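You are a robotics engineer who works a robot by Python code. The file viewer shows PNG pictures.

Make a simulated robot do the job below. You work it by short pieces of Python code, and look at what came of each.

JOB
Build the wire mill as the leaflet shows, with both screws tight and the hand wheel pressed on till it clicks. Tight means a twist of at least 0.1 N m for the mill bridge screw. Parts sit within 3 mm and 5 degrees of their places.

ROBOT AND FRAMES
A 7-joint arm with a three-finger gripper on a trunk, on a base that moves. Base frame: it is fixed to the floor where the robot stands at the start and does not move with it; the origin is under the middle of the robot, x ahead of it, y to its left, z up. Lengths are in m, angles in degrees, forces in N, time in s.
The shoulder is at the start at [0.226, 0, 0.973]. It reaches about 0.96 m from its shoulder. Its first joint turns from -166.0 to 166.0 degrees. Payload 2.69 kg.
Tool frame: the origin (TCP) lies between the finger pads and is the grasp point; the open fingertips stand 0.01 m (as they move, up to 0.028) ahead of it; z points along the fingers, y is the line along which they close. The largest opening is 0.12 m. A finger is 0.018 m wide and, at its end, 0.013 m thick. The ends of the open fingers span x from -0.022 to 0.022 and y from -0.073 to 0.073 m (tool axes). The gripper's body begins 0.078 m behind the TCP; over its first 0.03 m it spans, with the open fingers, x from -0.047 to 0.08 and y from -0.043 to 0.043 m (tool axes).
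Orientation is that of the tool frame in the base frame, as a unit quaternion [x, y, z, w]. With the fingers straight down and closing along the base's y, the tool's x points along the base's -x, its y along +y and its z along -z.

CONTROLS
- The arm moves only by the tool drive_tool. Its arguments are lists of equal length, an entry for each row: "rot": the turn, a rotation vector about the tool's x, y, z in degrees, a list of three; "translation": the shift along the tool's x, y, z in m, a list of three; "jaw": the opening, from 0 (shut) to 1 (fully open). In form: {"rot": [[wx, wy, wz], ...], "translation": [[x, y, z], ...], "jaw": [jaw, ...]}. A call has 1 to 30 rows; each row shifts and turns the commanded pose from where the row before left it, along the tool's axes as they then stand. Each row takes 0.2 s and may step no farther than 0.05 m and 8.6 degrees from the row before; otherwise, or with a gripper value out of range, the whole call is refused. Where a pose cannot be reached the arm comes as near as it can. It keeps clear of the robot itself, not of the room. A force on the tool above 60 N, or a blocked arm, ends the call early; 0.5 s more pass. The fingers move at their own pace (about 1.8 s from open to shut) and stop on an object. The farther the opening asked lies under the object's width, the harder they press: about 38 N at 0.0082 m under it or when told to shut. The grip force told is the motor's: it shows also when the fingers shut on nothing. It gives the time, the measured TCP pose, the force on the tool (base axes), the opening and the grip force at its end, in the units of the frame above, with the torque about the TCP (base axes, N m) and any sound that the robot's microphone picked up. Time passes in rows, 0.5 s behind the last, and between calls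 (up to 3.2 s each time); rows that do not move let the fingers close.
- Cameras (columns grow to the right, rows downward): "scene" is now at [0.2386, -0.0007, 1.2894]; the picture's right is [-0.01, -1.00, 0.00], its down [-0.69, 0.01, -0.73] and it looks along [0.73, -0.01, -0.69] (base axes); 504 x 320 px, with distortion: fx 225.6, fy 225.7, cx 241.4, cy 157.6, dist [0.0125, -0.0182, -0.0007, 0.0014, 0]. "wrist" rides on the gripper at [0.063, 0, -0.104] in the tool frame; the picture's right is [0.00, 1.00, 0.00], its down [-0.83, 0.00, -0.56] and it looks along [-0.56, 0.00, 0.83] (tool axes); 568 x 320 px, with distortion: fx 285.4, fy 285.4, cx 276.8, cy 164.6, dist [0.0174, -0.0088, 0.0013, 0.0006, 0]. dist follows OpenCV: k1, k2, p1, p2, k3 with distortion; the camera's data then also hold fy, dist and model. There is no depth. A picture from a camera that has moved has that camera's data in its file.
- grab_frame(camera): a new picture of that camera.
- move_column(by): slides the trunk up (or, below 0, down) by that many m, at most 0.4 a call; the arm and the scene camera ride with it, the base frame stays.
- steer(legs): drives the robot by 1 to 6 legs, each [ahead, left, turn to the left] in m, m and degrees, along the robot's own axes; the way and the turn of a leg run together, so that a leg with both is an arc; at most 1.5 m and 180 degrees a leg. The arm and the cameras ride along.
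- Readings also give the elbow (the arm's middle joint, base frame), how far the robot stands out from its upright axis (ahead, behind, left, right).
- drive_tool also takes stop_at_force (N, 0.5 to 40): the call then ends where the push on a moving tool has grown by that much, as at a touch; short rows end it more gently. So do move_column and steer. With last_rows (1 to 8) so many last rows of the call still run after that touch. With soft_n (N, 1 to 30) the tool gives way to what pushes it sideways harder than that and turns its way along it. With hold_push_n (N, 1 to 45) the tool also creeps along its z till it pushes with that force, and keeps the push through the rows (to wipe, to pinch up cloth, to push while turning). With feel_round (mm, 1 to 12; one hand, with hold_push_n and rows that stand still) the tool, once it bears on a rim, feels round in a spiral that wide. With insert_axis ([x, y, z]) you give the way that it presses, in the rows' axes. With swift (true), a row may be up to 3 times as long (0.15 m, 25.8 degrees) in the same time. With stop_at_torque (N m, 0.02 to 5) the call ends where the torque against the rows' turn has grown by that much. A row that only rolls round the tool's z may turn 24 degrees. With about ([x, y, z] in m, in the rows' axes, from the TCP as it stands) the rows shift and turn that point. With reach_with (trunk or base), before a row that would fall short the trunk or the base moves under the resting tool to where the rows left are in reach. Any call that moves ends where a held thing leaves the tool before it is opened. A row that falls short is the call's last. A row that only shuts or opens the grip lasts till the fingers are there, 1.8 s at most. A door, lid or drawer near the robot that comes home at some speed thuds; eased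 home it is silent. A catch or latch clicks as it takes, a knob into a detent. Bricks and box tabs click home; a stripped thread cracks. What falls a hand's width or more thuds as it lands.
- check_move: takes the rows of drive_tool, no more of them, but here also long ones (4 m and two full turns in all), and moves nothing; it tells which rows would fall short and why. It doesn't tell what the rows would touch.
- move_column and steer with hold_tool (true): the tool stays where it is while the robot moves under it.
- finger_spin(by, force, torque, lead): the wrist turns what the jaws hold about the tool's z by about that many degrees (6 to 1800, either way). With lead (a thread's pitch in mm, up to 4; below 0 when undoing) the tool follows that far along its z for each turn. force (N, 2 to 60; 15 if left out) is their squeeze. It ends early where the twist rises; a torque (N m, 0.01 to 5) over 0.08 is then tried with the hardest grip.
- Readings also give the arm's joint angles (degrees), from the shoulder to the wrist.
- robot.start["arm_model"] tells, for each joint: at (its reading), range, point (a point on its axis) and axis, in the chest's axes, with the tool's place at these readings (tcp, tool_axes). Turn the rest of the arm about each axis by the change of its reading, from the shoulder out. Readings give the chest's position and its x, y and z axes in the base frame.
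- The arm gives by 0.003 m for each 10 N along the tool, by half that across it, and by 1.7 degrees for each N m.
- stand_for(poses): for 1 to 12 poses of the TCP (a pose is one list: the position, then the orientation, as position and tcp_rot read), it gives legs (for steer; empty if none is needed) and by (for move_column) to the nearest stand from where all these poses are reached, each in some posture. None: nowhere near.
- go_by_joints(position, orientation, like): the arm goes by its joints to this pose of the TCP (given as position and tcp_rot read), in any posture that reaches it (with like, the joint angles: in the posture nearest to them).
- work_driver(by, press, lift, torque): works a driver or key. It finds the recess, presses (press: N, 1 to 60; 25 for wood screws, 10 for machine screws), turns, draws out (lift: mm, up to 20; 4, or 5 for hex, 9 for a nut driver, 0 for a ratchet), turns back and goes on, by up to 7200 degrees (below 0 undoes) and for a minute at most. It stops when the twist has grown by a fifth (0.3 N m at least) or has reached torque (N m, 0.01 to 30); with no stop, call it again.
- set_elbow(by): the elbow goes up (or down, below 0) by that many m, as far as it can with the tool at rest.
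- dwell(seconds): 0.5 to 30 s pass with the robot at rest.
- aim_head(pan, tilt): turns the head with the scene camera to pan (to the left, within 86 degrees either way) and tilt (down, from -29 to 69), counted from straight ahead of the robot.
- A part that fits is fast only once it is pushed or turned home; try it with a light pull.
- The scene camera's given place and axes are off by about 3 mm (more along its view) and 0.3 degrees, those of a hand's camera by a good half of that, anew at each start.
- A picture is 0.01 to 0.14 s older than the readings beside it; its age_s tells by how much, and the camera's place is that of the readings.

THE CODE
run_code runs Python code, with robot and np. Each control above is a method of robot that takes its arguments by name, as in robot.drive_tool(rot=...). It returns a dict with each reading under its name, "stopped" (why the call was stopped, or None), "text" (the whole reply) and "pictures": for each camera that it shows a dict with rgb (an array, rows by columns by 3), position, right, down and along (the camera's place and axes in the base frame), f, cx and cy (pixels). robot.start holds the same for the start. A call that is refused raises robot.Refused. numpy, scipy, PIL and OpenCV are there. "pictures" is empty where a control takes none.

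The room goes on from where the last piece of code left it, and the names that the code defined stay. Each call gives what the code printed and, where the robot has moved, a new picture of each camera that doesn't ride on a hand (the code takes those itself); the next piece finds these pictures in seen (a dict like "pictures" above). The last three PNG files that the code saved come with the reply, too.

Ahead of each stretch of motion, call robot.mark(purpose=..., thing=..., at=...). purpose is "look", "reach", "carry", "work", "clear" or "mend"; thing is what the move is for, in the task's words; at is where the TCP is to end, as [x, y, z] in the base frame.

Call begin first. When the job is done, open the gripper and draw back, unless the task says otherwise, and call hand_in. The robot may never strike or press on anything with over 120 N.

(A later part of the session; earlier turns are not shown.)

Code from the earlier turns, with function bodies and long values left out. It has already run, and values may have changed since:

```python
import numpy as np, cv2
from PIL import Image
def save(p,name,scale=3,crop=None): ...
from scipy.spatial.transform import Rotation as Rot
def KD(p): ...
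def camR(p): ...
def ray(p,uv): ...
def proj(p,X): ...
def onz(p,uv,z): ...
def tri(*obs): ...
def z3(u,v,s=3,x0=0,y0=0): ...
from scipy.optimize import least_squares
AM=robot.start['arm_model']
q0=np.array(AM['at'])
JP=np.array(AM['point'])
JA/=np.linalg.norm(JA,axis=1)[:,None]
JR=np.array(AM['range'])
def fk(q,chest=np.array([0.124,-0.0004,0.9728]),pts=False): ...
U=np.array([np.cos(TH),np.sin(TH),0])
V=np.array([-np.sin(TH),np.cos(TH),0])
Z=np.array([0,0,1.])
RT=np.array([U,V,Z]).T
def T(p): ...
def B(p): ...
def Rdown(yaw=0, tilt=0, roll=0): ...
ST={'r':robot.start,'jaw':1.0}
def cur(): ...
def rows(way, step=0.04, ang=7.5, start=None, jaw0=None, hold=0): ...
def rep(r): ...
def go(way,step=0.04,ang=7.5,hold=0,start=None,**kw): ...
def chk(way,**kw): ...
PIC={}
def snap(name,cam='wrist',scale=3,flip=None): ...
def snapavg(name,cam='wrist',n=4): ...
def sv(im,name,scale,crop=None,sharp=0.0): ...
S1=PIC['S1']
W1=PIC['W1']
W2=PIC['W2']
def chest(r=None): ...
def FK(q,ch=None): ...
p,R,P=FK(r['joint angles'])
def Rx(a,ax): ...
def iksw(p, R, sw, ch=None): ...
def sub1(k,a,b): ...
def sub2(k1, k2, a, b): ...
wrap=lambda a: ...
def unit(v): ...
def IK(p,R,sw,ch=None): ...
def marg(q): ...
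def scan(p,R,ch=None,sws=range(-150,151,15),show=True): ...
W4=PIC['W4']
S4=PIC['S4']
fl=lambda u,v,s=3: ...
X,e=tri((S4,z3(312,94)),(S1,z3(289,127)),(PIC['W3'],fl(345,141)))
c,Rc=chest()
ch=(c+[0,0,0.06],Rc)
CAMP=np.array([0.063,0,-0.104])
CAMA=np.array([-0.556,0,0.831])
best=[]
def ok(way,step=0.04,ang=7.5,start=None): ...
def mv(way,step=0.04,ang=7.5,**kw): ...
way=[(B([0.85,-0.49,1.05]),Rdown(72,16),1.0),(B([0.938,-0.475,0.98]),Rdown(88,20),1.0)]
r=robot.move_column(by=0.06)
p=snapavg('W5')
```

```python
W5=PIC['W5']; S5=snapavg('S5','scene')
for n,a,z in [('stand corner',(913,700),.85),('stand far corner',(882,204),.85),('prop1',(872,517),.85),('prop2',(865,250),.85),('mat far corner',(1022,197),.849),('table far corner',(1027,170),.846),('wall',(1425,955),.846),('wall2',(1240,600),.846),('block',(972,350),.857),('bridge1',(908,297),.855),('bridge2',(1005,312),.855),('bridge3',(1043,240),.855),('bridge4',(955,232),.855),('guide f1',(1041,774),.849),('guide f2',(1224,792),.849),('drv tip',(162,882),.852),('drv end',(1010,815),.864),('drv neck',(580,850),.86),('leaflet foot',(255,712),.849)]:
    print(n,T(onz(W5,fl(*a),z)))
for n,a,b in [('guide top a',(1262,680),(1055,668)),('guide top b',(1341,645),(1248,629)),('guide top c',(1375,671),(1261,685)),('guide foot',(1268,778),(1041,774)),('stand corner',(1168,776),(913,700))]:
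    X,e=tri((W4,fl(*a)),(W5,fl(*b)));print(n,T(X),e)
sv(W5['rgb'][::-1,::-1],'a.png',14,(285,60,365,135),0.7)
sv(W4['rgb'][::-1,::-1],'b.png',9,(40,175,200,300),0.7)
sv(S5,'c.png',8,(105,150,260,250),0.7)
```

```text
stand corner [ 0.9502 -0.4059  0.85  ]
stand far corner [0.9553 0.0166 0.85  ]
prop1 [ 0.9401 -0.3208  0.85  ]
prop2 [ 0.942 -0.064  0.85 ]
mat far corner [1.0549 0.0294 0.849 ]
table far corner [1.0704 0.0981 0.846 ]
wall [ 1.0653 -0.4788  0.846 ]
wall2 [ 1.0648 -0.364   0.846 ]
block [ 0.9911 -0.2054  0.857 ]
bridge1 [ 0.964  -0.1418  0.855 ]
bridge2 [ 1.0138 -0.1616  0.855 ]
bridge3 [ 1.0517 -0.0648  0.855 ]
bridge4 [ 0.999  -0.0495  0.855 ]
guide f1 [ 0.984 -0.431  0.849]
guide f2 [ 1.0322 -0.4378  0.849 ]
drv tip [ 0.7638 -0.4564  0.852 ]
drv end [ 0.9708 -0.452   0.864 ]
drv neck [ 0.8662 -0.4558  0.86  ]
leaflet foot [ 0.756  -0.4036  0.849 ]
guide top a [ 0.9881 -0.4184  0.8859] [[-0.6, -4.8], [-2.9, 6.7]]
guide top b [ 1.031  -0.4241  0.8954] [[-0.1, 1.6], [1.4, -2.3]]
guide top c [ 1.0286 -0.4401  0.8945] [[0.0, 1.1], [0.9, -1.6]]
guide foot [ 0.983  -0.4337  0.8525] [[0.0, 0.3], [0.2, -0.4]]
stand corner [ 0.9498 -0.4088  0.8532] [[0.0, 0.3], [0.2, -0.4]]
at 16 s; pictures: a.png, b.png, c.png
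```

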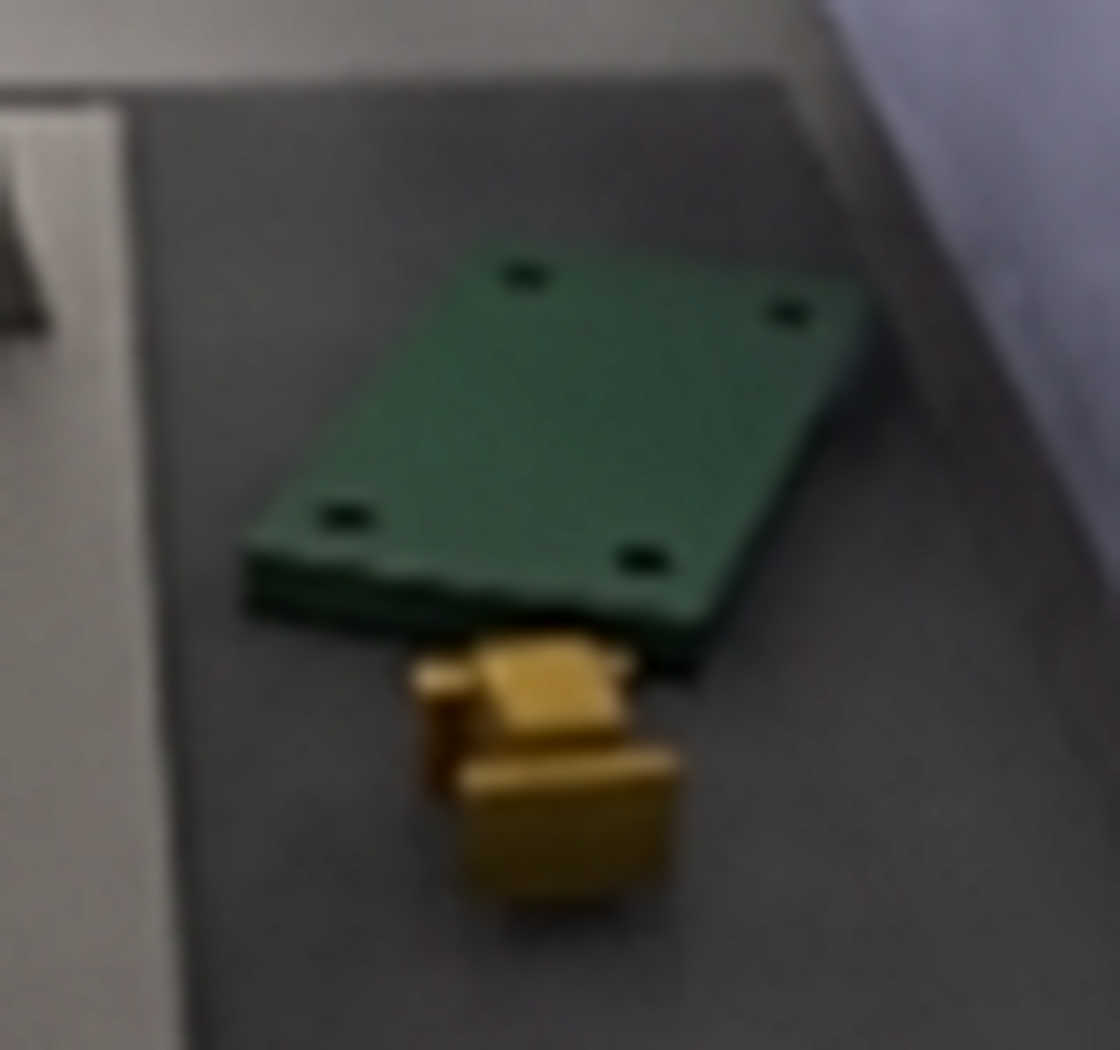

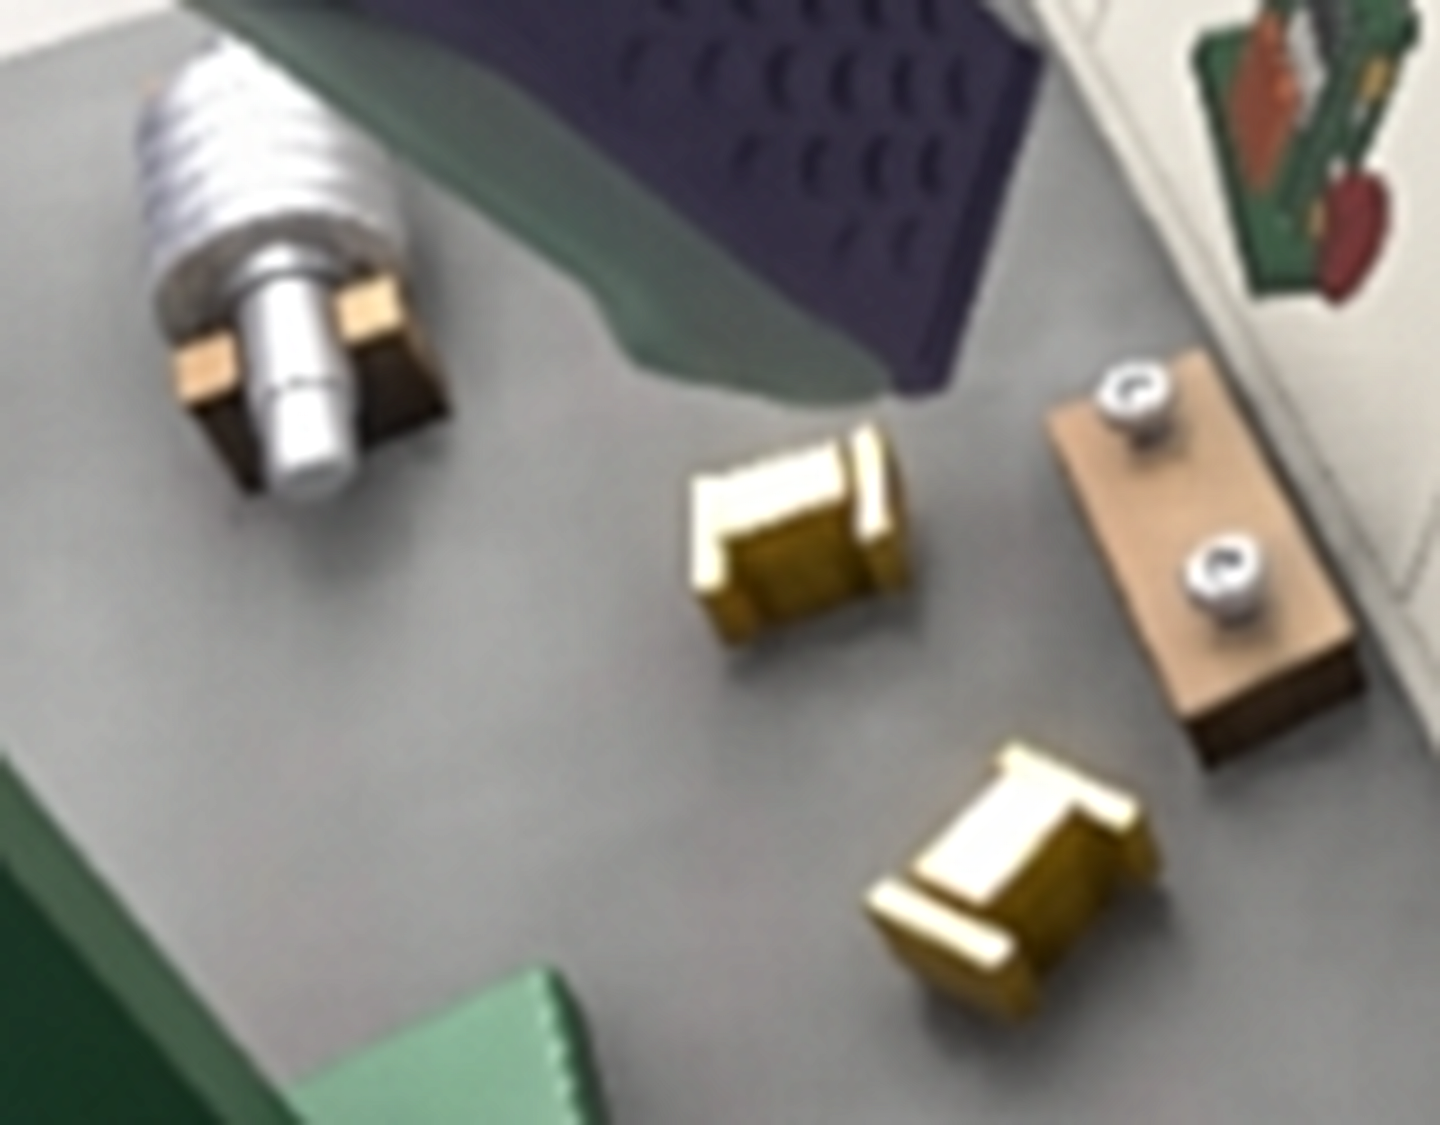

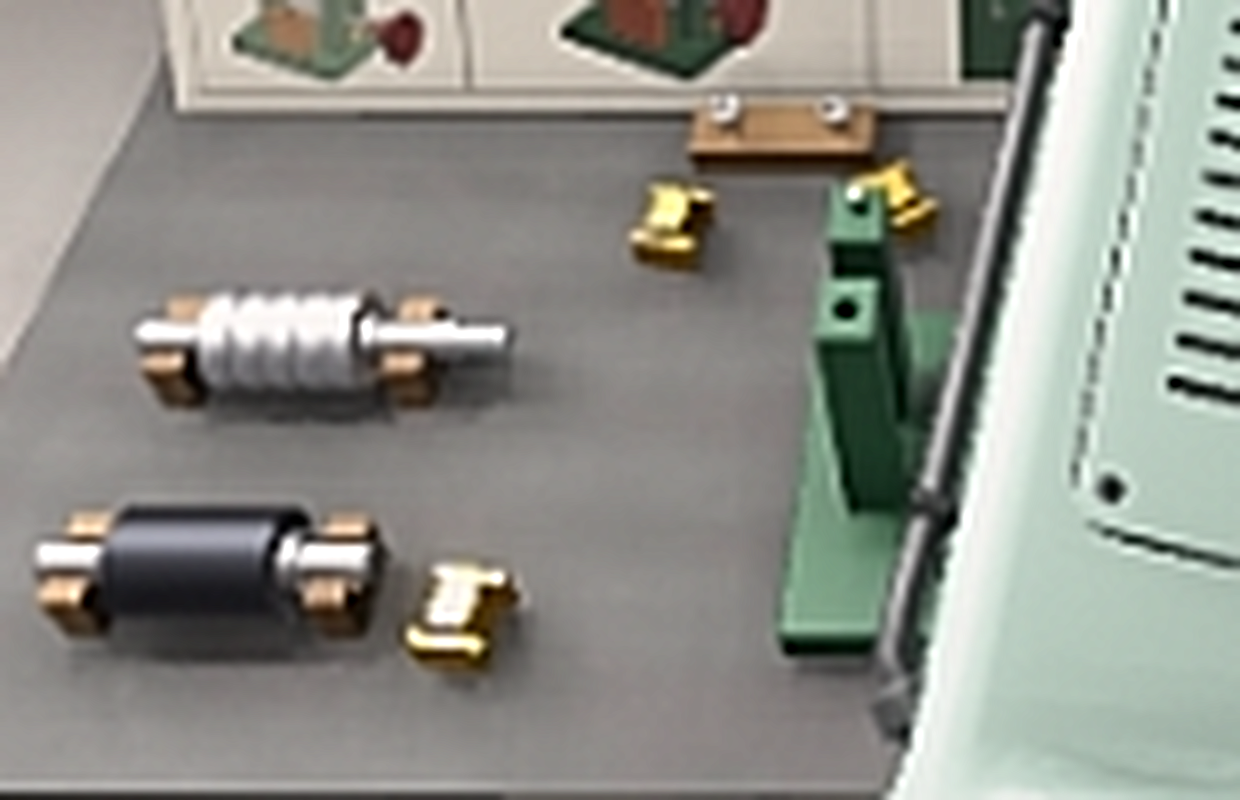

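```python
W3=PIC['W3']
def warp(p,o,ex,ey,w,h,res):
    xs=(np.arange(int(w/res))+.5)*res; ys=(np.arange(int(h/res))+.5)*res
    X,Y=np.meshgrid(xs,ys); P=o+X[...,None]*ex+Y[...,None]*ey
    uv=proj(p,P.reshape(-1,3)).reshape(X.shape+(2,)).astype(np.float32)
    return cv2.remap(p['rgb'],uv[...,0],uv[...,1],cv2.INTER_LANCZOS4)
TL=B([0.912,0.008,1.114]); BLf=B([0.762,0.008,0.852]); ey=unit(BLf-TL); ex=-V
def shp(im,s,a=0.8):
    im=im.astype(float); return np.clip(im+a*(im-cv2.GaussianBlur(im,(0,0),s)),0,255).astype(np.uint8)
rowsI=[]
for p in (W2,W3,W4):
    a=warp(p,TL+ex*0.175+ey*0.028,ex,ey,0.04,0.032,0.0001); b=warp(p,TL+ex*0.075+ey*0.113,ex,ey,0.04,0.032,0.0001); c=warp(p,TL+ex*0.275+ey*0.113,ex,ey,0.04,0.032,0.0001); d=warp(p,TL+ex*0.375+ey*0.113,ex,ey,0.04,0.032,0.0001)
    rowsI.append(np.hstack([a,b,c,d]))
Image.fromarray(shp(np.vstack(rowsI),8)).save('a.png')
Image.fromarray(shp(warp(W3,TL+ex*0.1+ey*0.03,ex,ey,0.32,0.18,0.0002),4)).save('b.png')
def onplane(p,uv,ax,val):
    o,d=ray(p,uv); o=T(o);d=T(d); return o+d*(val-o[ax])/d[ax]
print(onplane(W5,fl(697,63),1,-0.321),onplane(W5,fl(808,63),1,-0.064))
```

```text
[ 0.8944 -0.321   1.0084] [ 0.9122 -0.064   0.9564]
at 16 s; pictures: a.png, b.png
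```

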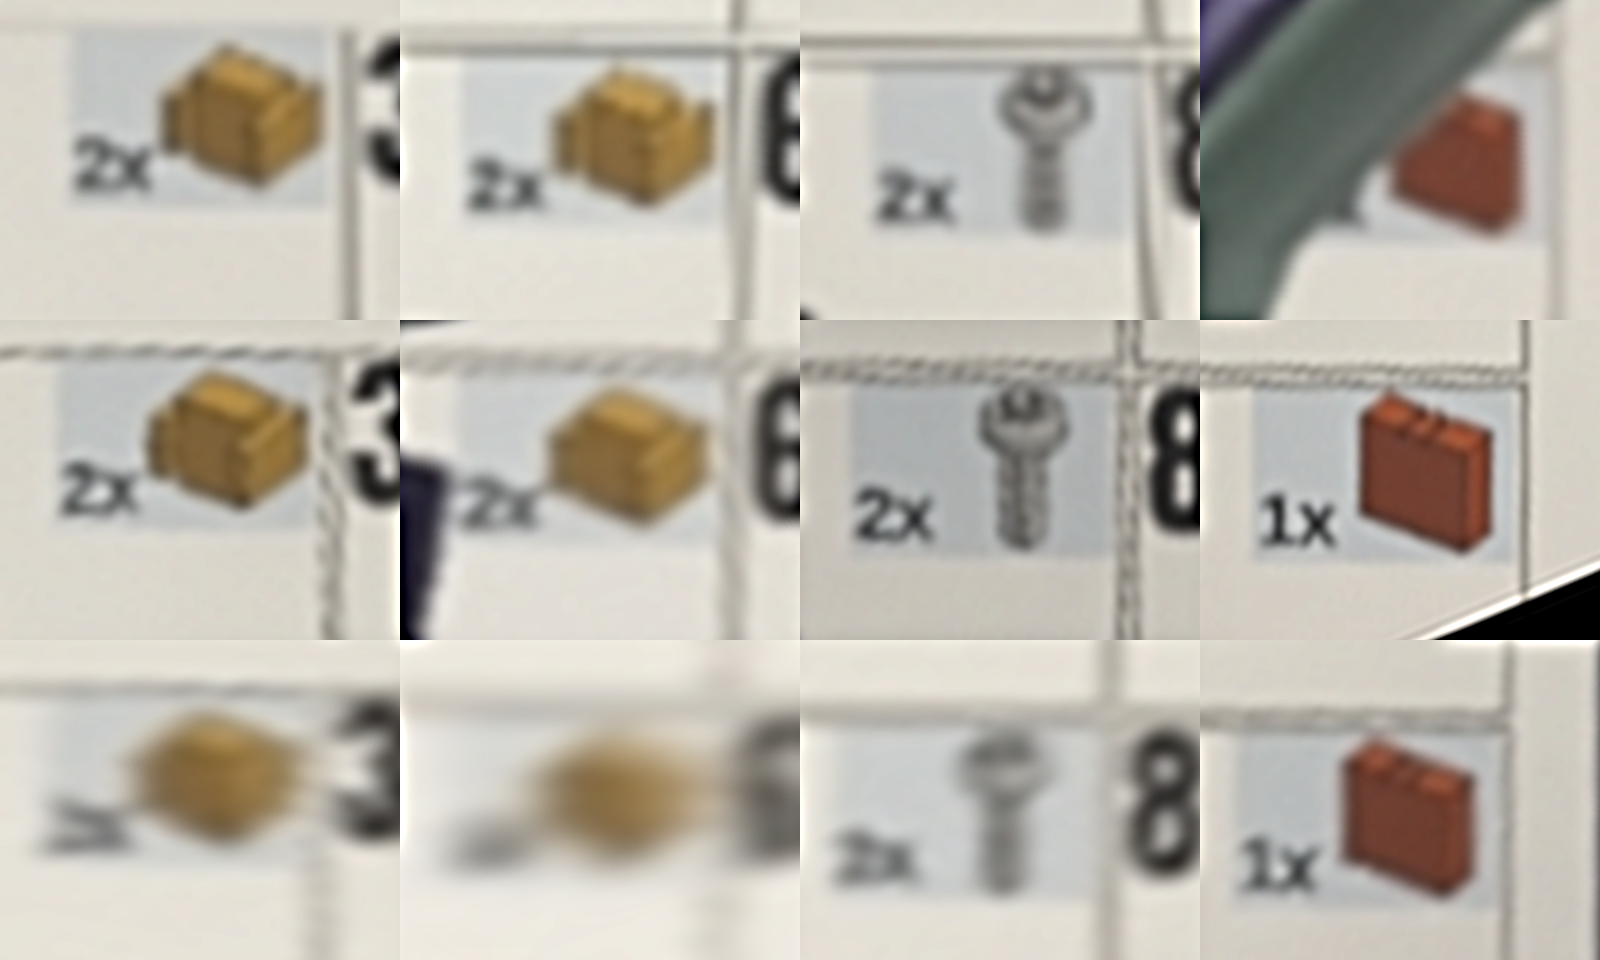

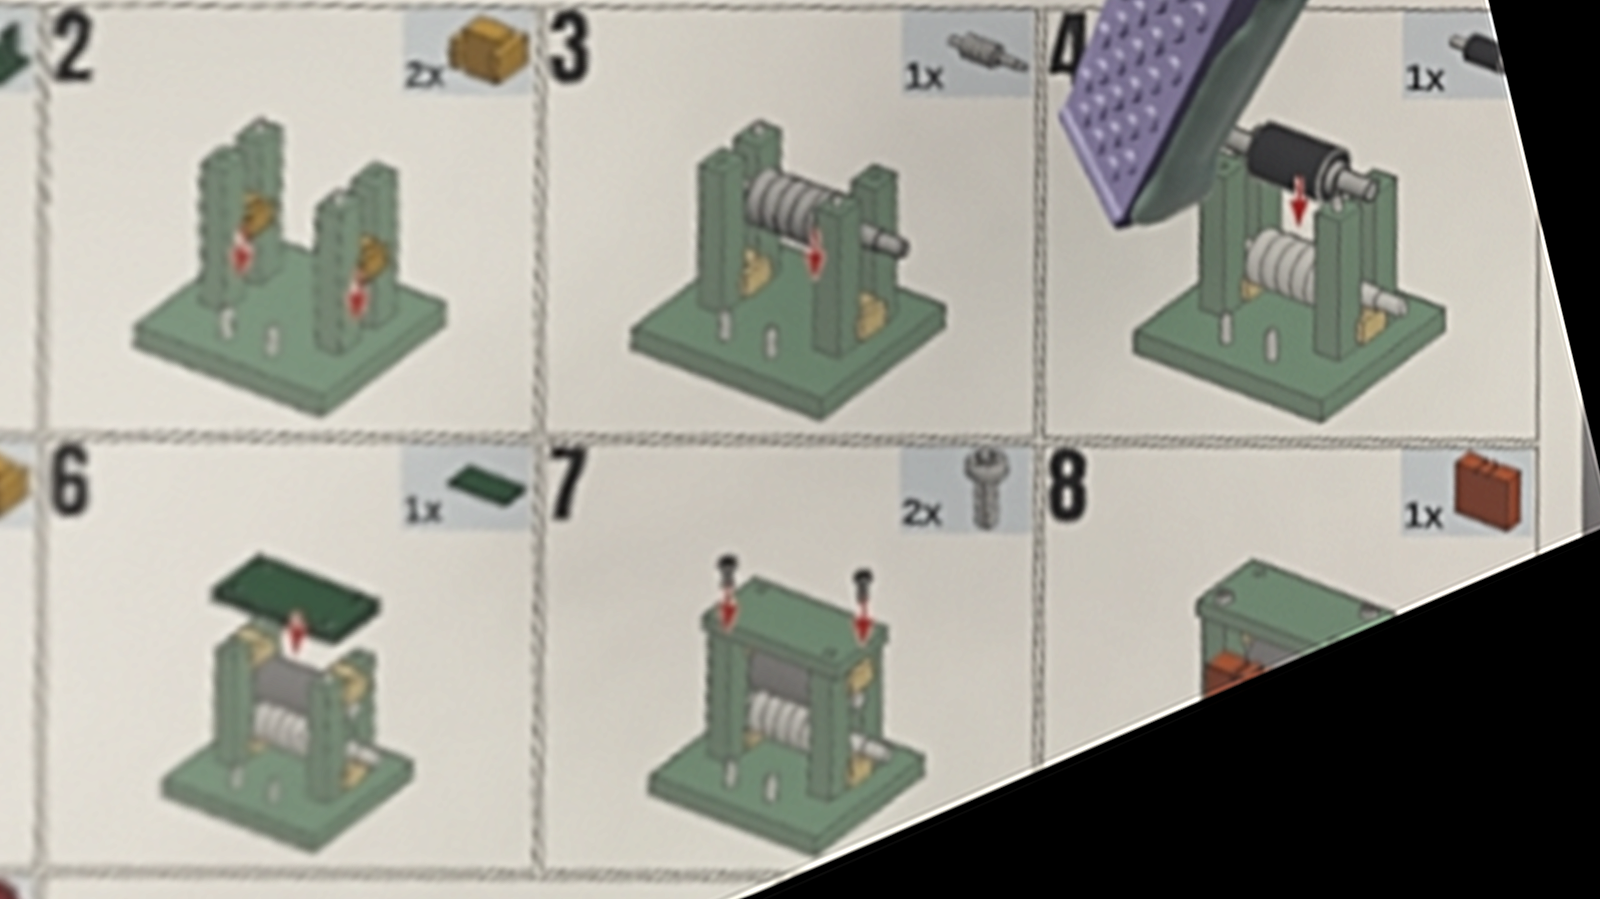

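```python
def plan(p,z,u0,u1,v0,v1,res=0.0002,grid=0.01,name=None,sharp=0.6):
    # top view: up = +u, left = +v
    im=warp(p,B([u1,v1,z]),-V,-U,v1-v0,u1-u0,res); im=np.ascontiguousarray(shp(im,0.0008/res,sharp))
    if grid:
        for u in np.arange(np.ceil(u0/grid)*grid,u1,grid):
            y=int(round((u1-u)/res-.5)); cv2.line(im,(0,y),(8,y),(255,0,0),1); cv2.putText(im,'%.0f'%(u*1000),(10,y+4),0,0.38,(255,0,0),1)
            for v in np.arange(np.ceil(v0/grid)*grid,v1,grid): cv2.circle(im,(int(round((v1-v)/res-.5)),y),1,(255,0,0),-1)
        for v in np.arange(np.ceil(v0/grid)*grid,v1,grid):
            x=int(round((v1-v)/res-.5)); cv2.putText(im,'%.0f'%(-v*1000),(x-12,14),0,0.38,(255,0,0),1)
    if name: Image.fromarray(im).save(name)
    return im
plan(W1,0.868,0.53,0.78,-0.31,-0.0,name='a.png')
plan(W4,0.868,0.66,0.78,-0.31,-0.15,res=0.00012,name='b.png')
for n,p,R in [('A',[0.56,-0.155,0.88],Rdown(82)),('Aup',[0.56,-0.155,1.0],Rdown(82)),('mill hi',[0.61,-0.34,1.0],Rdown(0)),('mill lo',[0.61,-0.34,0.89],Rdown(0)),('roller',[0.61,-0.30,0.9],Rdown(90)),('screw',[0.63,-0.34,0.99],Rdown(0))]:
    s=scan(B(p),R,sws=range(0,151,15),show=False); print(n,[(sw,np.round(q).astype(int).tolist()) for sw,q in s if q[5]>0][::2])
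```

```text
A [(60, [-99, 123, 90, 124, 62, 72, 77]), (90, [-95, 97, 77, 124, 77, 97, 68])]
Aup [(75, [-100, 118, 68, 115, 55, 96, 75])]
mill hi [(75, [-66, 118, 68, 115, 55, 96, 123])]
mill lo [(60, [-65, 124, 89, 124, 60, 73, 125]), (90, [-62, 98, 76, 124, 76, 98, 116])]
roller [(75, [-71, 111, 81, 123, 67, 86, 37]), (105, [-64, 86, 67, 123, 81, 111, 30])]
screw [(75, [-64, 117, 71, 113, 58, 95, 125])]
at 16 s; pictures: a.png, b.png
```

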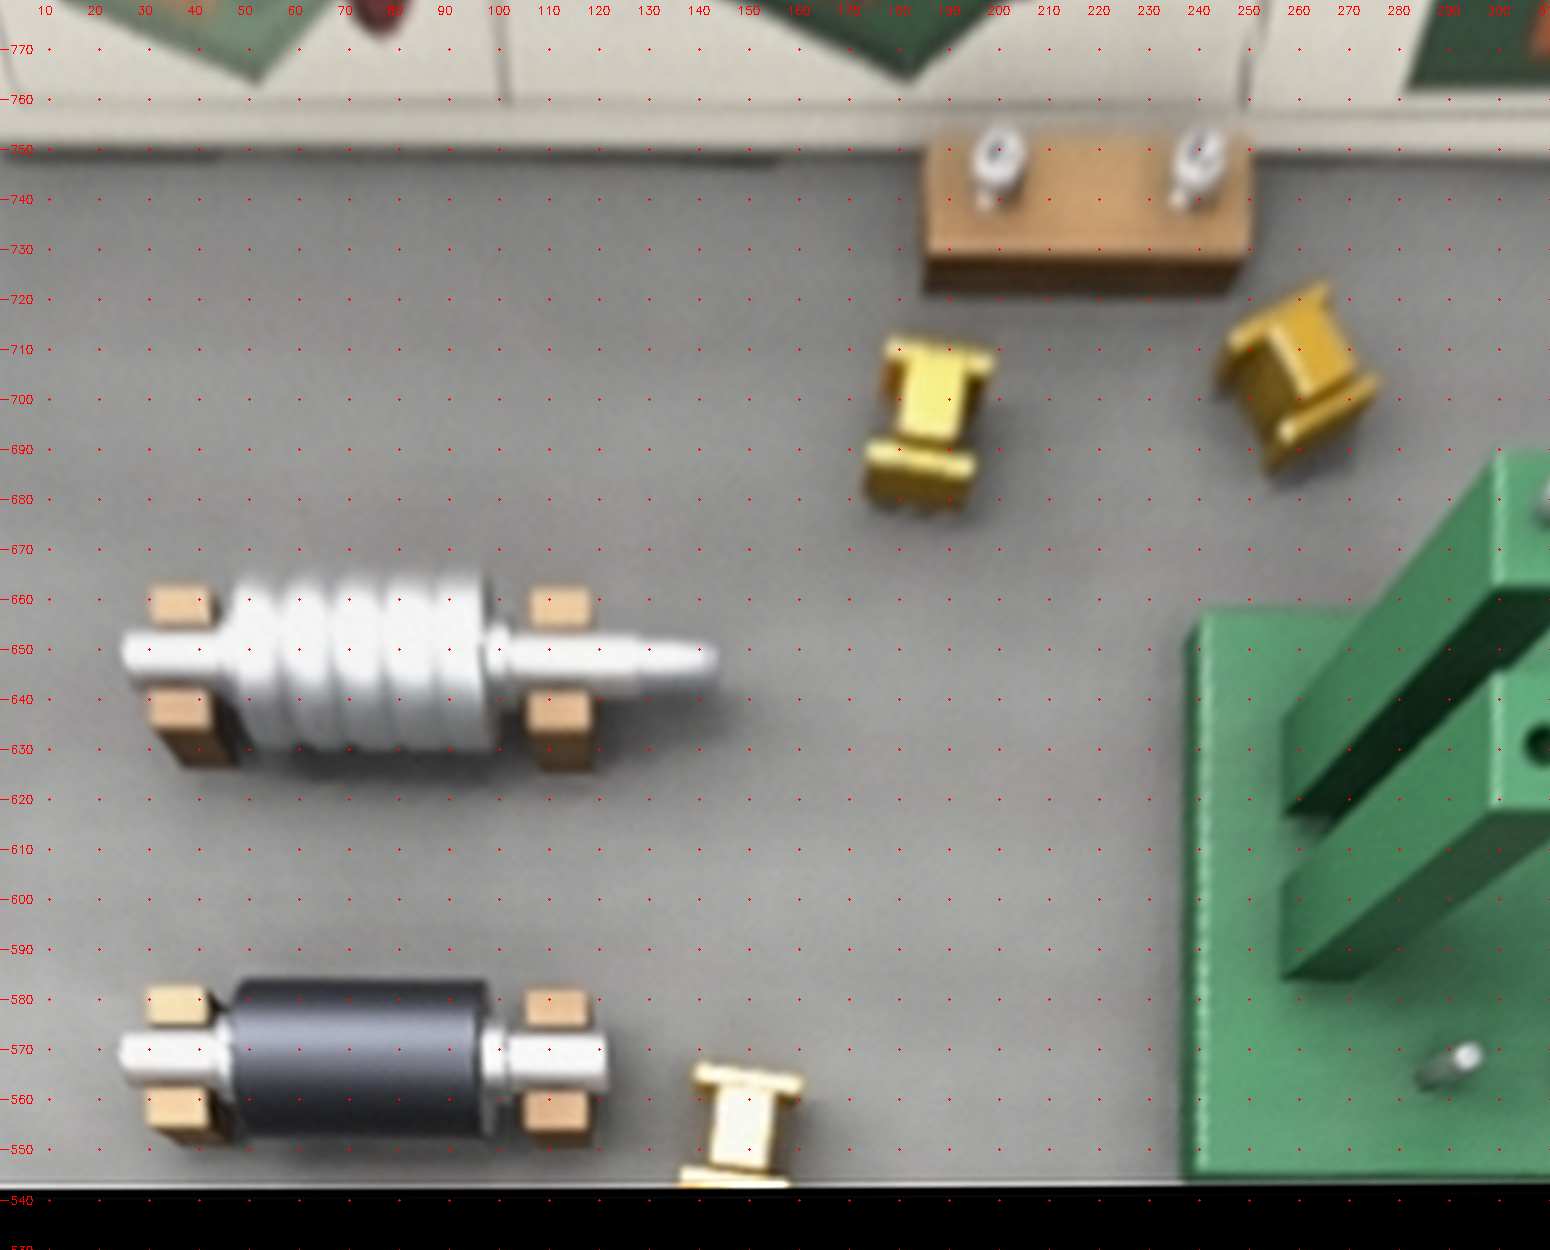

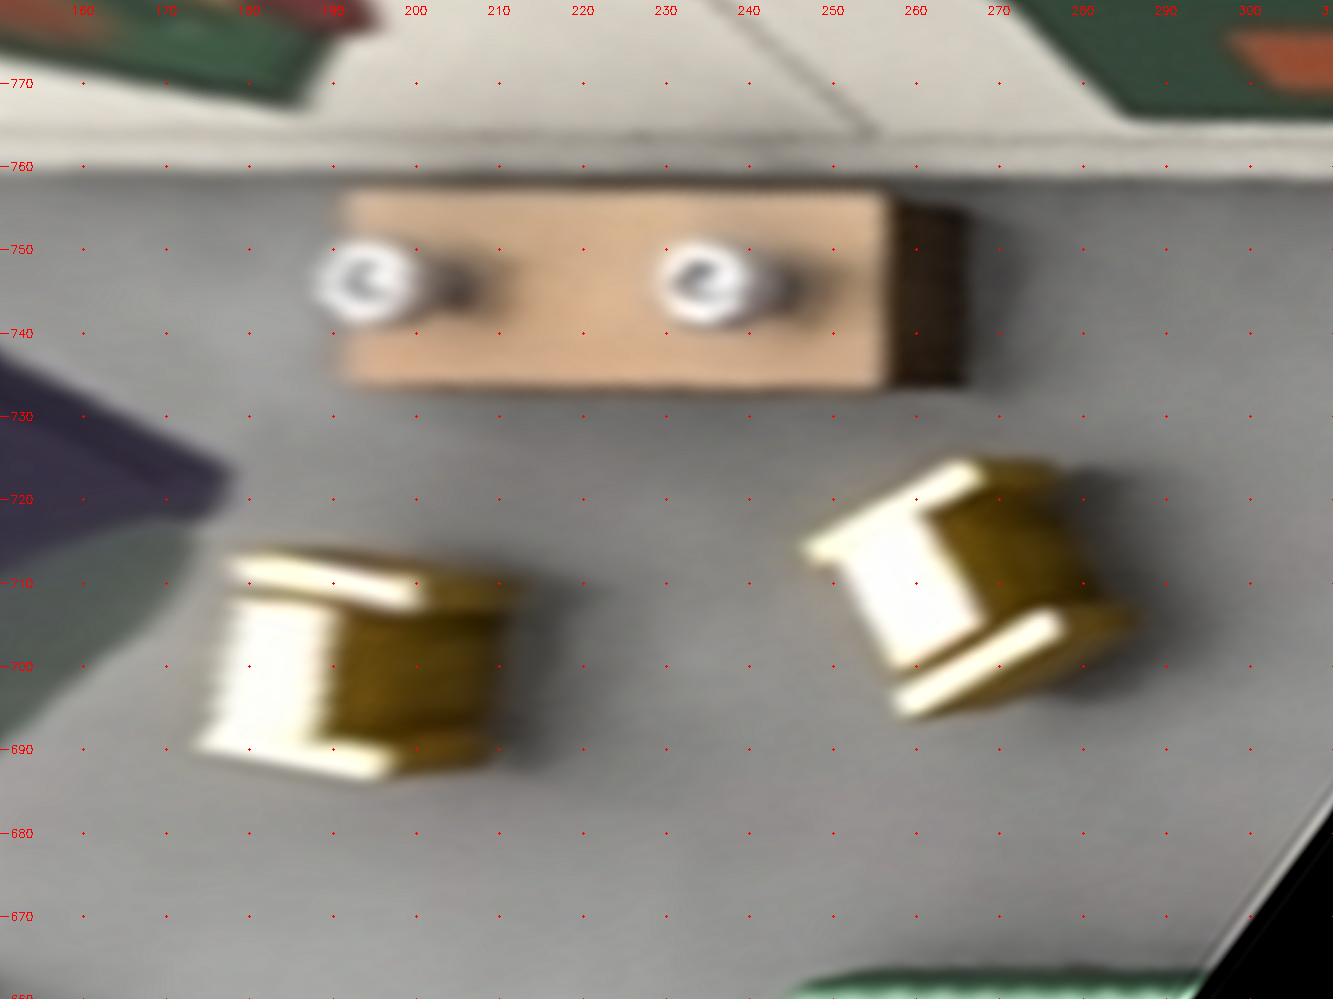

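```python
robot.mark(purpose='reach',thing='first brass bearing block',at=list(B([0.556,-0.15,0.88])))
mv([(B([0.77,-0.47,1.015]),Rdown(87,10),1.0),(B([0.612,-0.32,1.01]),Rdown(85,0),1.0)])
p=snapavg('W6'); sv(p['rgb'][::-1,::-1],'a.png',3)
plan(p,0.950,0.57,0.655,-0.365,-0.24,res=0.0001,name='b.png')
```

```text
t 18.3 stopped: None | T [ 0.6114 -0.3183  1.0061] | F(T) [-0.6  0.3  0.6] tq [-0.02  0.03  0.  ] | w 0.12 gf 0.1 | q [-71.0, 106.1, 60.9, 126.7, 59.9, 101.7, 32.0]
   > joints allow a turn about the tool's z of: [140.0, -40.0]
   err mm(T) [-0.6  1.7 -3.9] deg(T) [ 0.03 -0.92 -0.31] rows 11
at 18 s; pictures: scene, a.png, b.png
```

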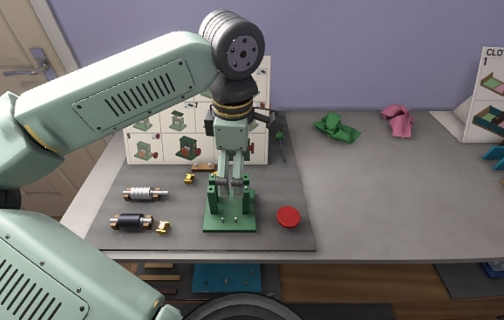

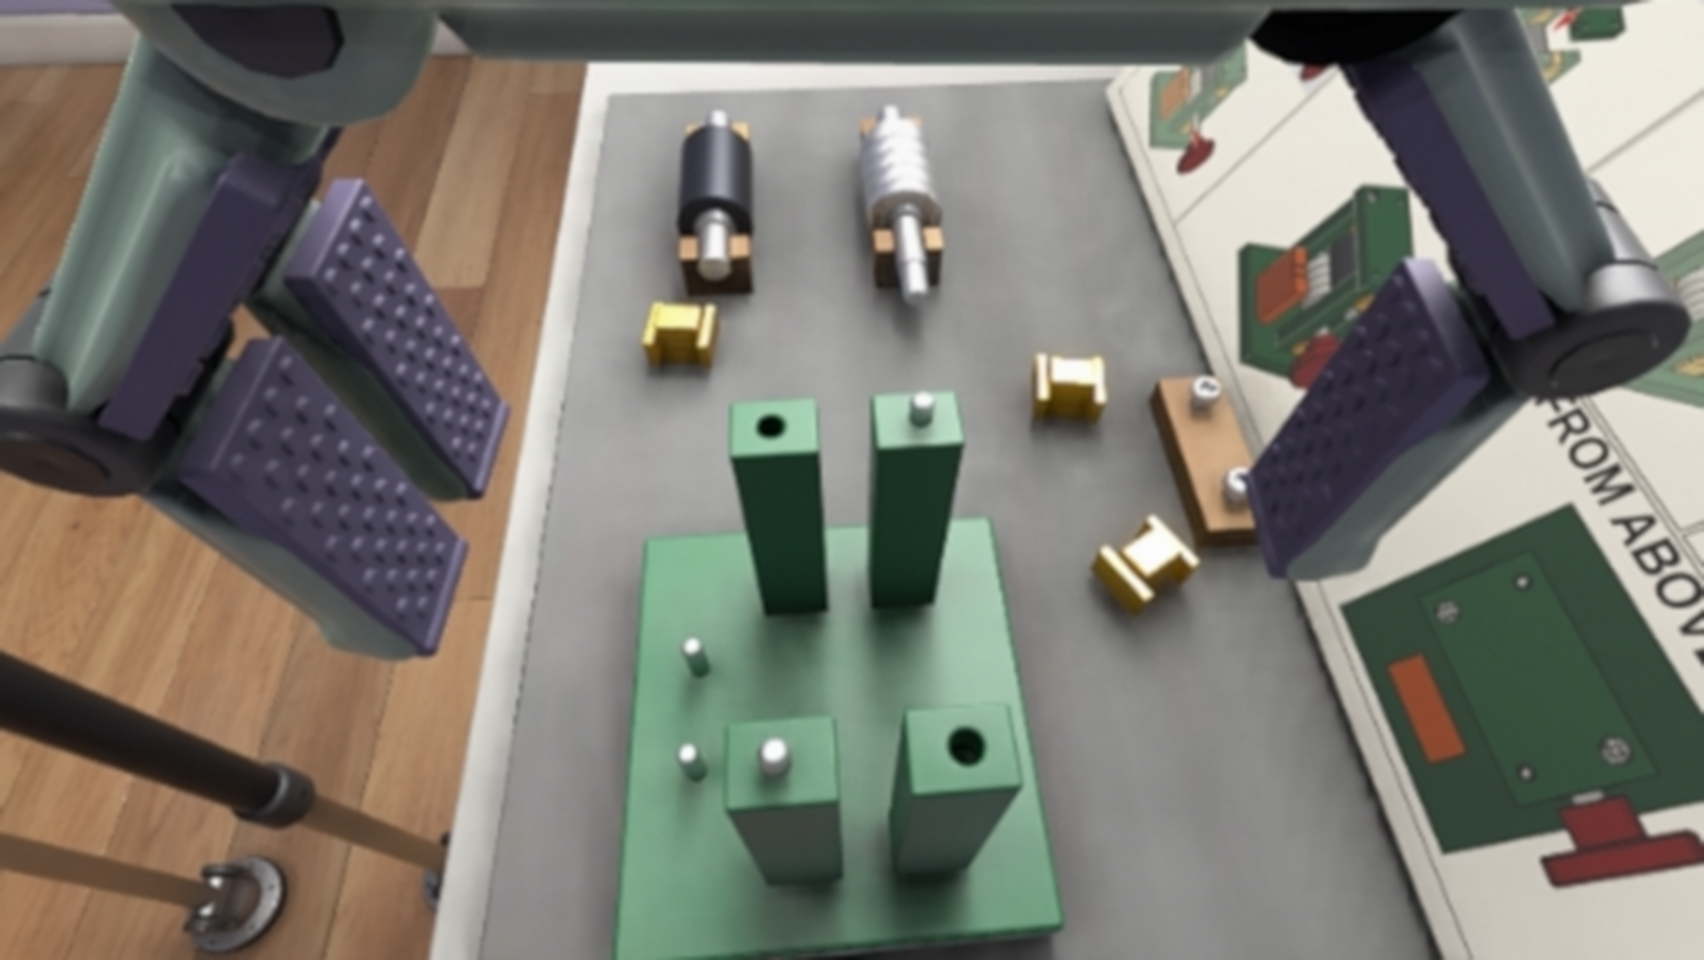

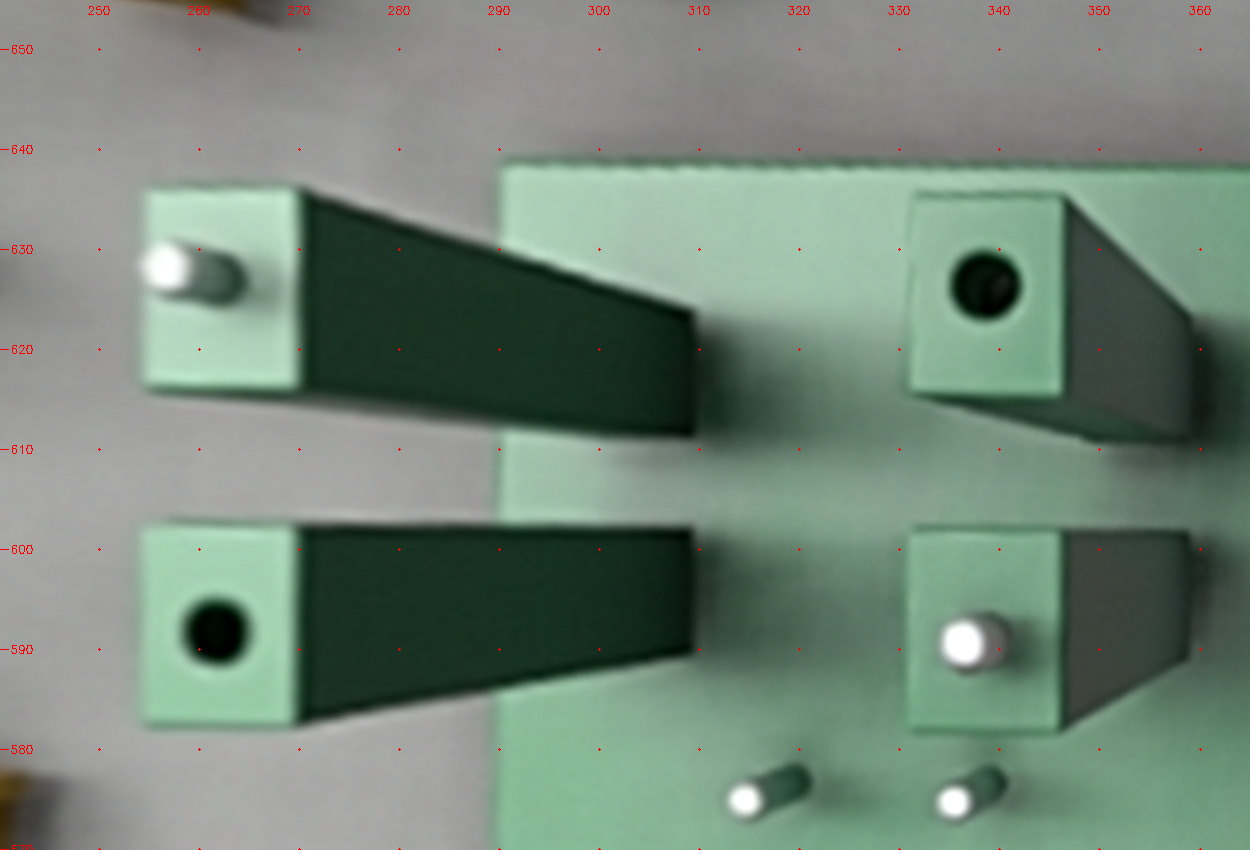

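```python
W6=PIC['W6']
for uv in [(235,905),(435,885),(280,795),(0,680)]: print([T(onz(W6,fl(*uv),z)).round(3) for z in (0,0.3,0.6)])
r=robot.grab_frame(camera='wrist'); print({k:v for k,v in r.items() if k not in('pictures',)})
for n in ['W1','W2','W3','W4','W5','W6']:
    p=PIC[n]; tp,tR=p['tcp']; print(n,tR.T@(p['position']-tp),Rot.from_matrix(tR.T@camR(p)).as_rotvec(degrees=True))
```

```text
[array([-0.095, -0.191,  0.   ]), array([ 0.093, -0.243,  0.3  ]), array([ 0.281, -0.294,  0.6  ])]
[array([ 0.126, -0.19 ,  0.   ]), array([ 0.255, -0.242,  0.3  ]), array([ 0.383, -0.294,  0.6  ])]
[array([-0.079, -0.072,  0.   ]), array([ 0.105, -0.155,  0.3  ]), array([ 0.289, -0.239,  0.6  ])]
[array([-0.48 ,  0.107,  0.   ]), array([-0.188, -0.025,  0.3  ]), array([ 0.104, -0.157,  0.6  ])]
{'stopped': None, 'text': 'taken', 'taken': ''}
W1 [ 0.0646 -0.0002 -0.1032] [-26.4685 -26.519   86.8962]
W2 [ 0.0646 -0.0023 -0.1054] [-26.4596 -26.4222  86.9736]
W3 [ 0.0649 -0.0001 -0.1039] [-26.446  -26.5772  86.7777]
W4 [ 0.0646 -0.     -0.1032] [-26.4837 -26.1699  86.8726]
W5 [ 0.0622  0.0024 -0.1051] [-26.4356 -26.4779  86.8139]
W6 [ 0.0638  0.0013 -0.106 ] [-26.4671 -26.224   86.9449]
at 18 s; pictures: none, as the robot has not moved
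```

```python
p=robot.grab_frame(camera='wrist')['pictures']['wrist']; print(T(p['position']),T(W6['position']),np.abs(p['rgb'].astype(int)-W6['rgb']).mean())
r=robot.dwell(seconds=0.5); ST['r']=r; rep(r); print(r['text'])
p=robot.grab_frame(camera='wrist')['pictures']['wrist']; tp,tR=cur(); print(tR.T@(p['position']-tp),Rot.from_matrix(tR.T@camR(p)).as_rotvec(degrees=True))
print(T(tp-ST['cmd'][0]),T(np.degrees(Rot.from_matrix(tR@ST['cmd'][1].T).as_rotvec())))
print(T(FK(r['joint angles'])[0]))
```

```text
[ 0.6025 -0.3818  1.1119] [ 0.6025 -0.3818  1.1119] 1.3203546801643193
t 18.8 stopped: None | T [ 0.6115 -0.3182  1.006 ] | F(T) [ 0.2  0.  -0.3] tq [-0.01 -0.02 -0.02] | w 0.12 gf 0.1 | q [-70.8, 106.2, 61.1, 126.5, 59.7, 101.8, 31.8]
   > mean force: [-0.15, -0.3, -0.03]
time_s: 18.8
position: [0.6865, -0.0624, 1.006]
tcp_rot: [0.805, -0.593, 0.002, -0.003]
contact_force: [0.2, 0.1, -0.3]
mean force: [-0.15, -0.3, -0.03]
torque: [0.0, -0.02, -0.02]
grip_width: 0.12
grasp_force: 0.1
joint angles: [-70.8, 106.2, 61.1, 126.5, 59.7, 101.8, 31.8]
elbow: [0.4032, 0.1419, 1.1497]
trunk travel left (down, up): [-0.61, 0.003]
robot x, y, heading: [0.1749, -0.282, 22.3]
stands out: [0.635, 0.306, 0.379, 0.306]
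chest position: [0.2953, -0.2373, 1.0327]
chest axes: [[0.9264, 0.3766, 0.0], [-0.3766, 0.9264, 0.0], [0.0, 0.0, 1.0]]
head pan, tilt: [0.0, 45.0]
[ 0.0638  0.0016 -0.105 ] [-26.5581 -26.3823  86.8472]
[-0.0005  0.0018 -0.004 ] [-0.0169 -0.4129 -0.0541]
[ 0.6106 -0.3181  1.0063]
at 19 s; pictures: scene
```

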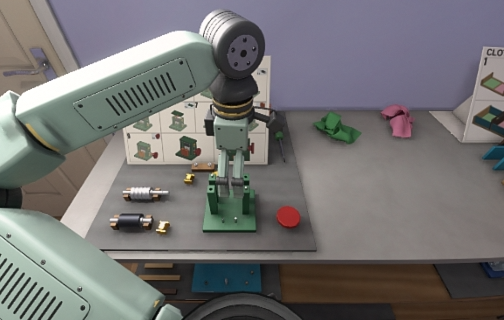

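```python
m5p,m5R=W5['tcp']; c5p,c5R=B([0.938,-0.475,0.98]),Rdown(88,20); t6p,t6R=ST['cmd']
c6p=c5p+c5R@m5R.T@(t6p-m5p); c6R=c5R@m5R.T@t6R
print(T(cur()[0]-c6p)*1000,T(np.degrees(Rot.from_matrix(cur()[1]@c6R.T).as_rotvec())))
from scipy.ndimage import map_coordinates, gaussian_filter
def camC(p,cal=None):
    # corrected camera dict
    cal=CAL if cal is None else cal
    q=dict(p); R=camR(p); q['position']=np.array(p['position'])+R@cal[:3]; R2=R@Rot.from_rotvec(cal[3:6]).as_matrix()
    q['right'],q['down'],q['along']=R2.T; return q
CAL=np.zeros(6)
def seg(a,b,n,trim=0.15):
    a=np.array(a,float);b=np.array(b,float); t=np.linspace(trim,1-trim,n)[:,None]
    return a+(b-a)*t,np.tile(unit(b-a),(n,1))
def circ(c,r,n=12):
    t=np.arange(n)*2*np.pi/n
    return np.array(c)+r*np.c_[np.cos(t),np.sin(t),0*t],np.c_[-np.sin(t),np.cos(t),0*t]
def rect(x0,x1,y0,y1,z,n=5):
    c=[(x0,y0,z),(x1,y0,z),(x1,y1,z),(x0,y1,z)]; return [seg(c[i],c[(i+1)%4],n) for i in range(4)]
def cat(L): return np.vstack([l[0] for l in L]),np.vstack([l[1] for l in L])
def place(PD,pose):
    Rz=Rot.from_euler('z',pose[3],degrees=True).as_matrix()
    return (PD[0]@Rz.T+pose[:3])@RT.T,(PD[1]@Rz.T)@RT.T
def edges(p,P,D,rng=3.0,thr=4.0):
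    uv=proj(p,P); t=proj(p,P+D*1e-4)-uv; t/=np.linalg.norm(t,axis=1)[:,None]+1e-12; n=np.c_[-t[:,1],t[:,0]]
    s=np.arange(-rng-1,rng+1.01,0.125); im=p['rgb'].astype(float)
    pr=0
    for o in(-0.7,0,0.7):
        xy=uv[:,None,:]+s[None,:,None]*n[:,None,:]+o*t[:,None,:]
        pr=pr+np.stack([map_coordinates(im[...,c],[xy[...,1],xy[...,0]],order=3,mode='nearest') for c in range(3)],-1)/3
    g=np.linalg.norm(pr[:,8:]-pr[:,:-8],axis=-1); ss=s[4:-4]
    k=np.argmax(g*np.exp(-0.5*(ss/rng)**2),1); 
    for _ in range(4):
        i=np.arange(len(k)); kp=np.minimum(k+1,len(ss)-1); km=np.maximum(k-1,0); k=np.where(g[i,kp]>g[i,k],kp,np.where(g[i,km]>g[i,k],km,k))
    gm=g[np.arange(len(k)),k]; h,w=im.shape[:2]
    good=(gm>thr)&(k>0)&(k<len(ss)-1)&(uv[:,0]>3)&(uv[:,0]<w-4)&(uv[:,1]>3)&(uv[:,1]<h-4)
    return uv+ss[k][:,None]*n,n,good
def hidden(o,P,boxes,pose):
    Rz=Rot.from_euler('z',pose[3],degrees=True).as_matrix()
    ol=(T(o)-pose[:3])@Rz; Pl=(P@RT-pose[:3])@Rz; d=ol-Pl; h=np.zeros(len(P),bool)
    for lo,hi in boxes:
        t1=(np.array(lo)+2e-4-Pl)/(d+1e-12); t2=(np.array(hi)-2e-4-Pl)/(d+1e-12)
        h|=np.maximum(np.minimum(t1,t2).max(1),0)<np.minimum(np.maximum(t1,t2).min(1),1)
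    return h
MD=dict(sl=0.0069,pa=0.020,pv=0.038,pb=0.008,H=0.090,x0=-0.063,x1=0.049,y=0.062,hx=0.0175,hr=0.0033)
def millmodel(m,vert=True,base=True):
    L=[];bx=[]
    for sx in(-1,1):
        for sy in(-1,1):
            xs=sorted([sx*m['sl'],sx*(m['sl']+m['pa'])]); ys=[sy*m['pv']-m['pb'],sy*m['pv']+m['pb']]
            L+=rect(*xs,*ys,0); bx.append(([xs[0],ys[0],-m['H']],[xs[1],ys[1],0]))
            if vert: L+=[seg((x,y,0),(x,y,-m['H']),6,0.08) for x in xs for y in ys]
            if base: L+=rect(*xs,*ys,-m['H'],3)
            if sx*sy<0: L.append(circ((sx*m['hx'],sy*m['pv'],0),m['hr']))
    if base: L+=rect(m['x0'],m['x1'],-m['y'],m['y'],-m['H'],14)
    return cat(L),bx
def overlay(p,P,name,scale=6,pad=15,E=None,flip=False):
    uv=proj(p,P); h,w=p['rgb'].shape[:2]
    x0,y0=np.maximum(uv.min(0)-pad,0).astype(int); x1,y1=np.minimum(uv.max(0)+pad,[w,h]).astype(int)
    im=cv2.resize(np.ascontiguousarray(p['rgb'][y0:y1,x0:x1]),None,fx=scale,fy=scale,interpolation=cv2.INTER_CUBIC)
    for q in uv: cv2.circle(im,tuple(np.round((q-[x0,y0]+.5)*scale-.5).astype(int).tolist()),2,(255,0,255),-1)
    if E is not None:
        for q in E: cv2.circle(im,tuple(np.round((q-[x0,y0]+.5)*scale-.5).astype(int).tolist()),1,(255,255,0),-1)
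    if flip: im=im[::-1,::-1]
    if name: Image.fromarray(im).save(name)
    return im
def fitmill(p,pose,free=(0,1,2,3),keys=(),rngs=(4,2.5,1.5,1.2),mask=None,**kw):
    pose=np.array(pose,float); m=dict(MD); free=list(free)
    for rng in rngs:
        PD,bx=millmodel(m,**kw); P,D=place(PD,pose); E,n,g=edges(p,P,D,rng); g&=~hidden(p['position'],P,bx,pose)
        if mask is not None: g&=mask(E)
        def f(x):
            ps=pose.copy(); ps[free]=x[:len(free)]; mm=dict(m); mm.update(zip(keys,x[len(free):]))
            return ((proj(p,place(millmodel(mm,**kw)[0],ps)[0])-E)*n).sum(1)[g]
        s=least_squares(f,np.r_[pose[free],[m[k] for k in keys]],loss='cauchy',f_scale=0.3,x_scale='jac')
        pose[free]=s.x[:len(free)]; m.update(zip(keys,s.x[len(free):]))
    return pose,m,np.median(np.abs(s.fun)),g.sum(),place(millmodel(m,**kw)[0],pose)[0][g]
for nm,ps in [('W6',[0.609,-0.300,0.950,-0.3]),('W1',[0.612,-0.3035,0.950,0]),('W0',[0.612,-0.3035,0.950,0])]:
    o=fitmill(PIC[nm],ps,free=(0,1,3),keys=('sl','pa','pv','pb','H','x0','x1','y','hx','hr')); print(nm,o[0],{k:round(v*1000,2) for k,v in o[1].items()},o[2:4])
    overlay(PIC[nm],o[4],nm+'.png',flip=True)
```

```text
[ 0.1045 -0.6213 -1.2457] [-0.2077  0.1255  0.3265]
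W6 [ 0.609  -0.3003  0.95   -0.3548] {'sl': np.float64(6.85), 'pa': np.float64(20.01), 'pv': np.float64(38.25), 'pb': np.float64(7.65), 'H': np.float64(90.19), 'x0': np.float64(-65.31), 'x1': np.float64(48.86), 'y': np.float64(61.13), 'hx': np.float64(17.66), 'hr': np.float64(3.41)} (np.float64(0.17332838846157944), np.int64(242))
W1 [ 0.6119 -0.304   0.95   -0.4358] {'sl': np.float64(6.6), 'pa': np.float64(20.14), 'pv': np.float64(38.15), 'pb': np.float64(7.71), 'H': np.float64(88.3), 'x0': np.float64(-461.85), 'x1': np.float64(49.57), 'y': np.float64(62.22), 'hx': np.float64(17.5), 'hr': np.float64(3.02)} (np.float64(0.17499999999655563), np.int64(208))
W0 [ 0.6125 -0.3033  0.95   -0.455 ] {'sl': np.float64(6.07), 'pa': np.float64(21.27), 'pv': np.float64(37.9), 'pb': np.float64(7.66), 'H': np.float64(87.05), 'x0': np.float64(-67.0), 'x1': np.float64(47.45), 'y': np.float64(60.7), 'hx': np.float64(17.37), 'hr': np.float64(2.67)} (np.float64(0.16636186983901965), np.int64(212))
at 19 s; pictures: W6.png, W1.png, W0.png
```

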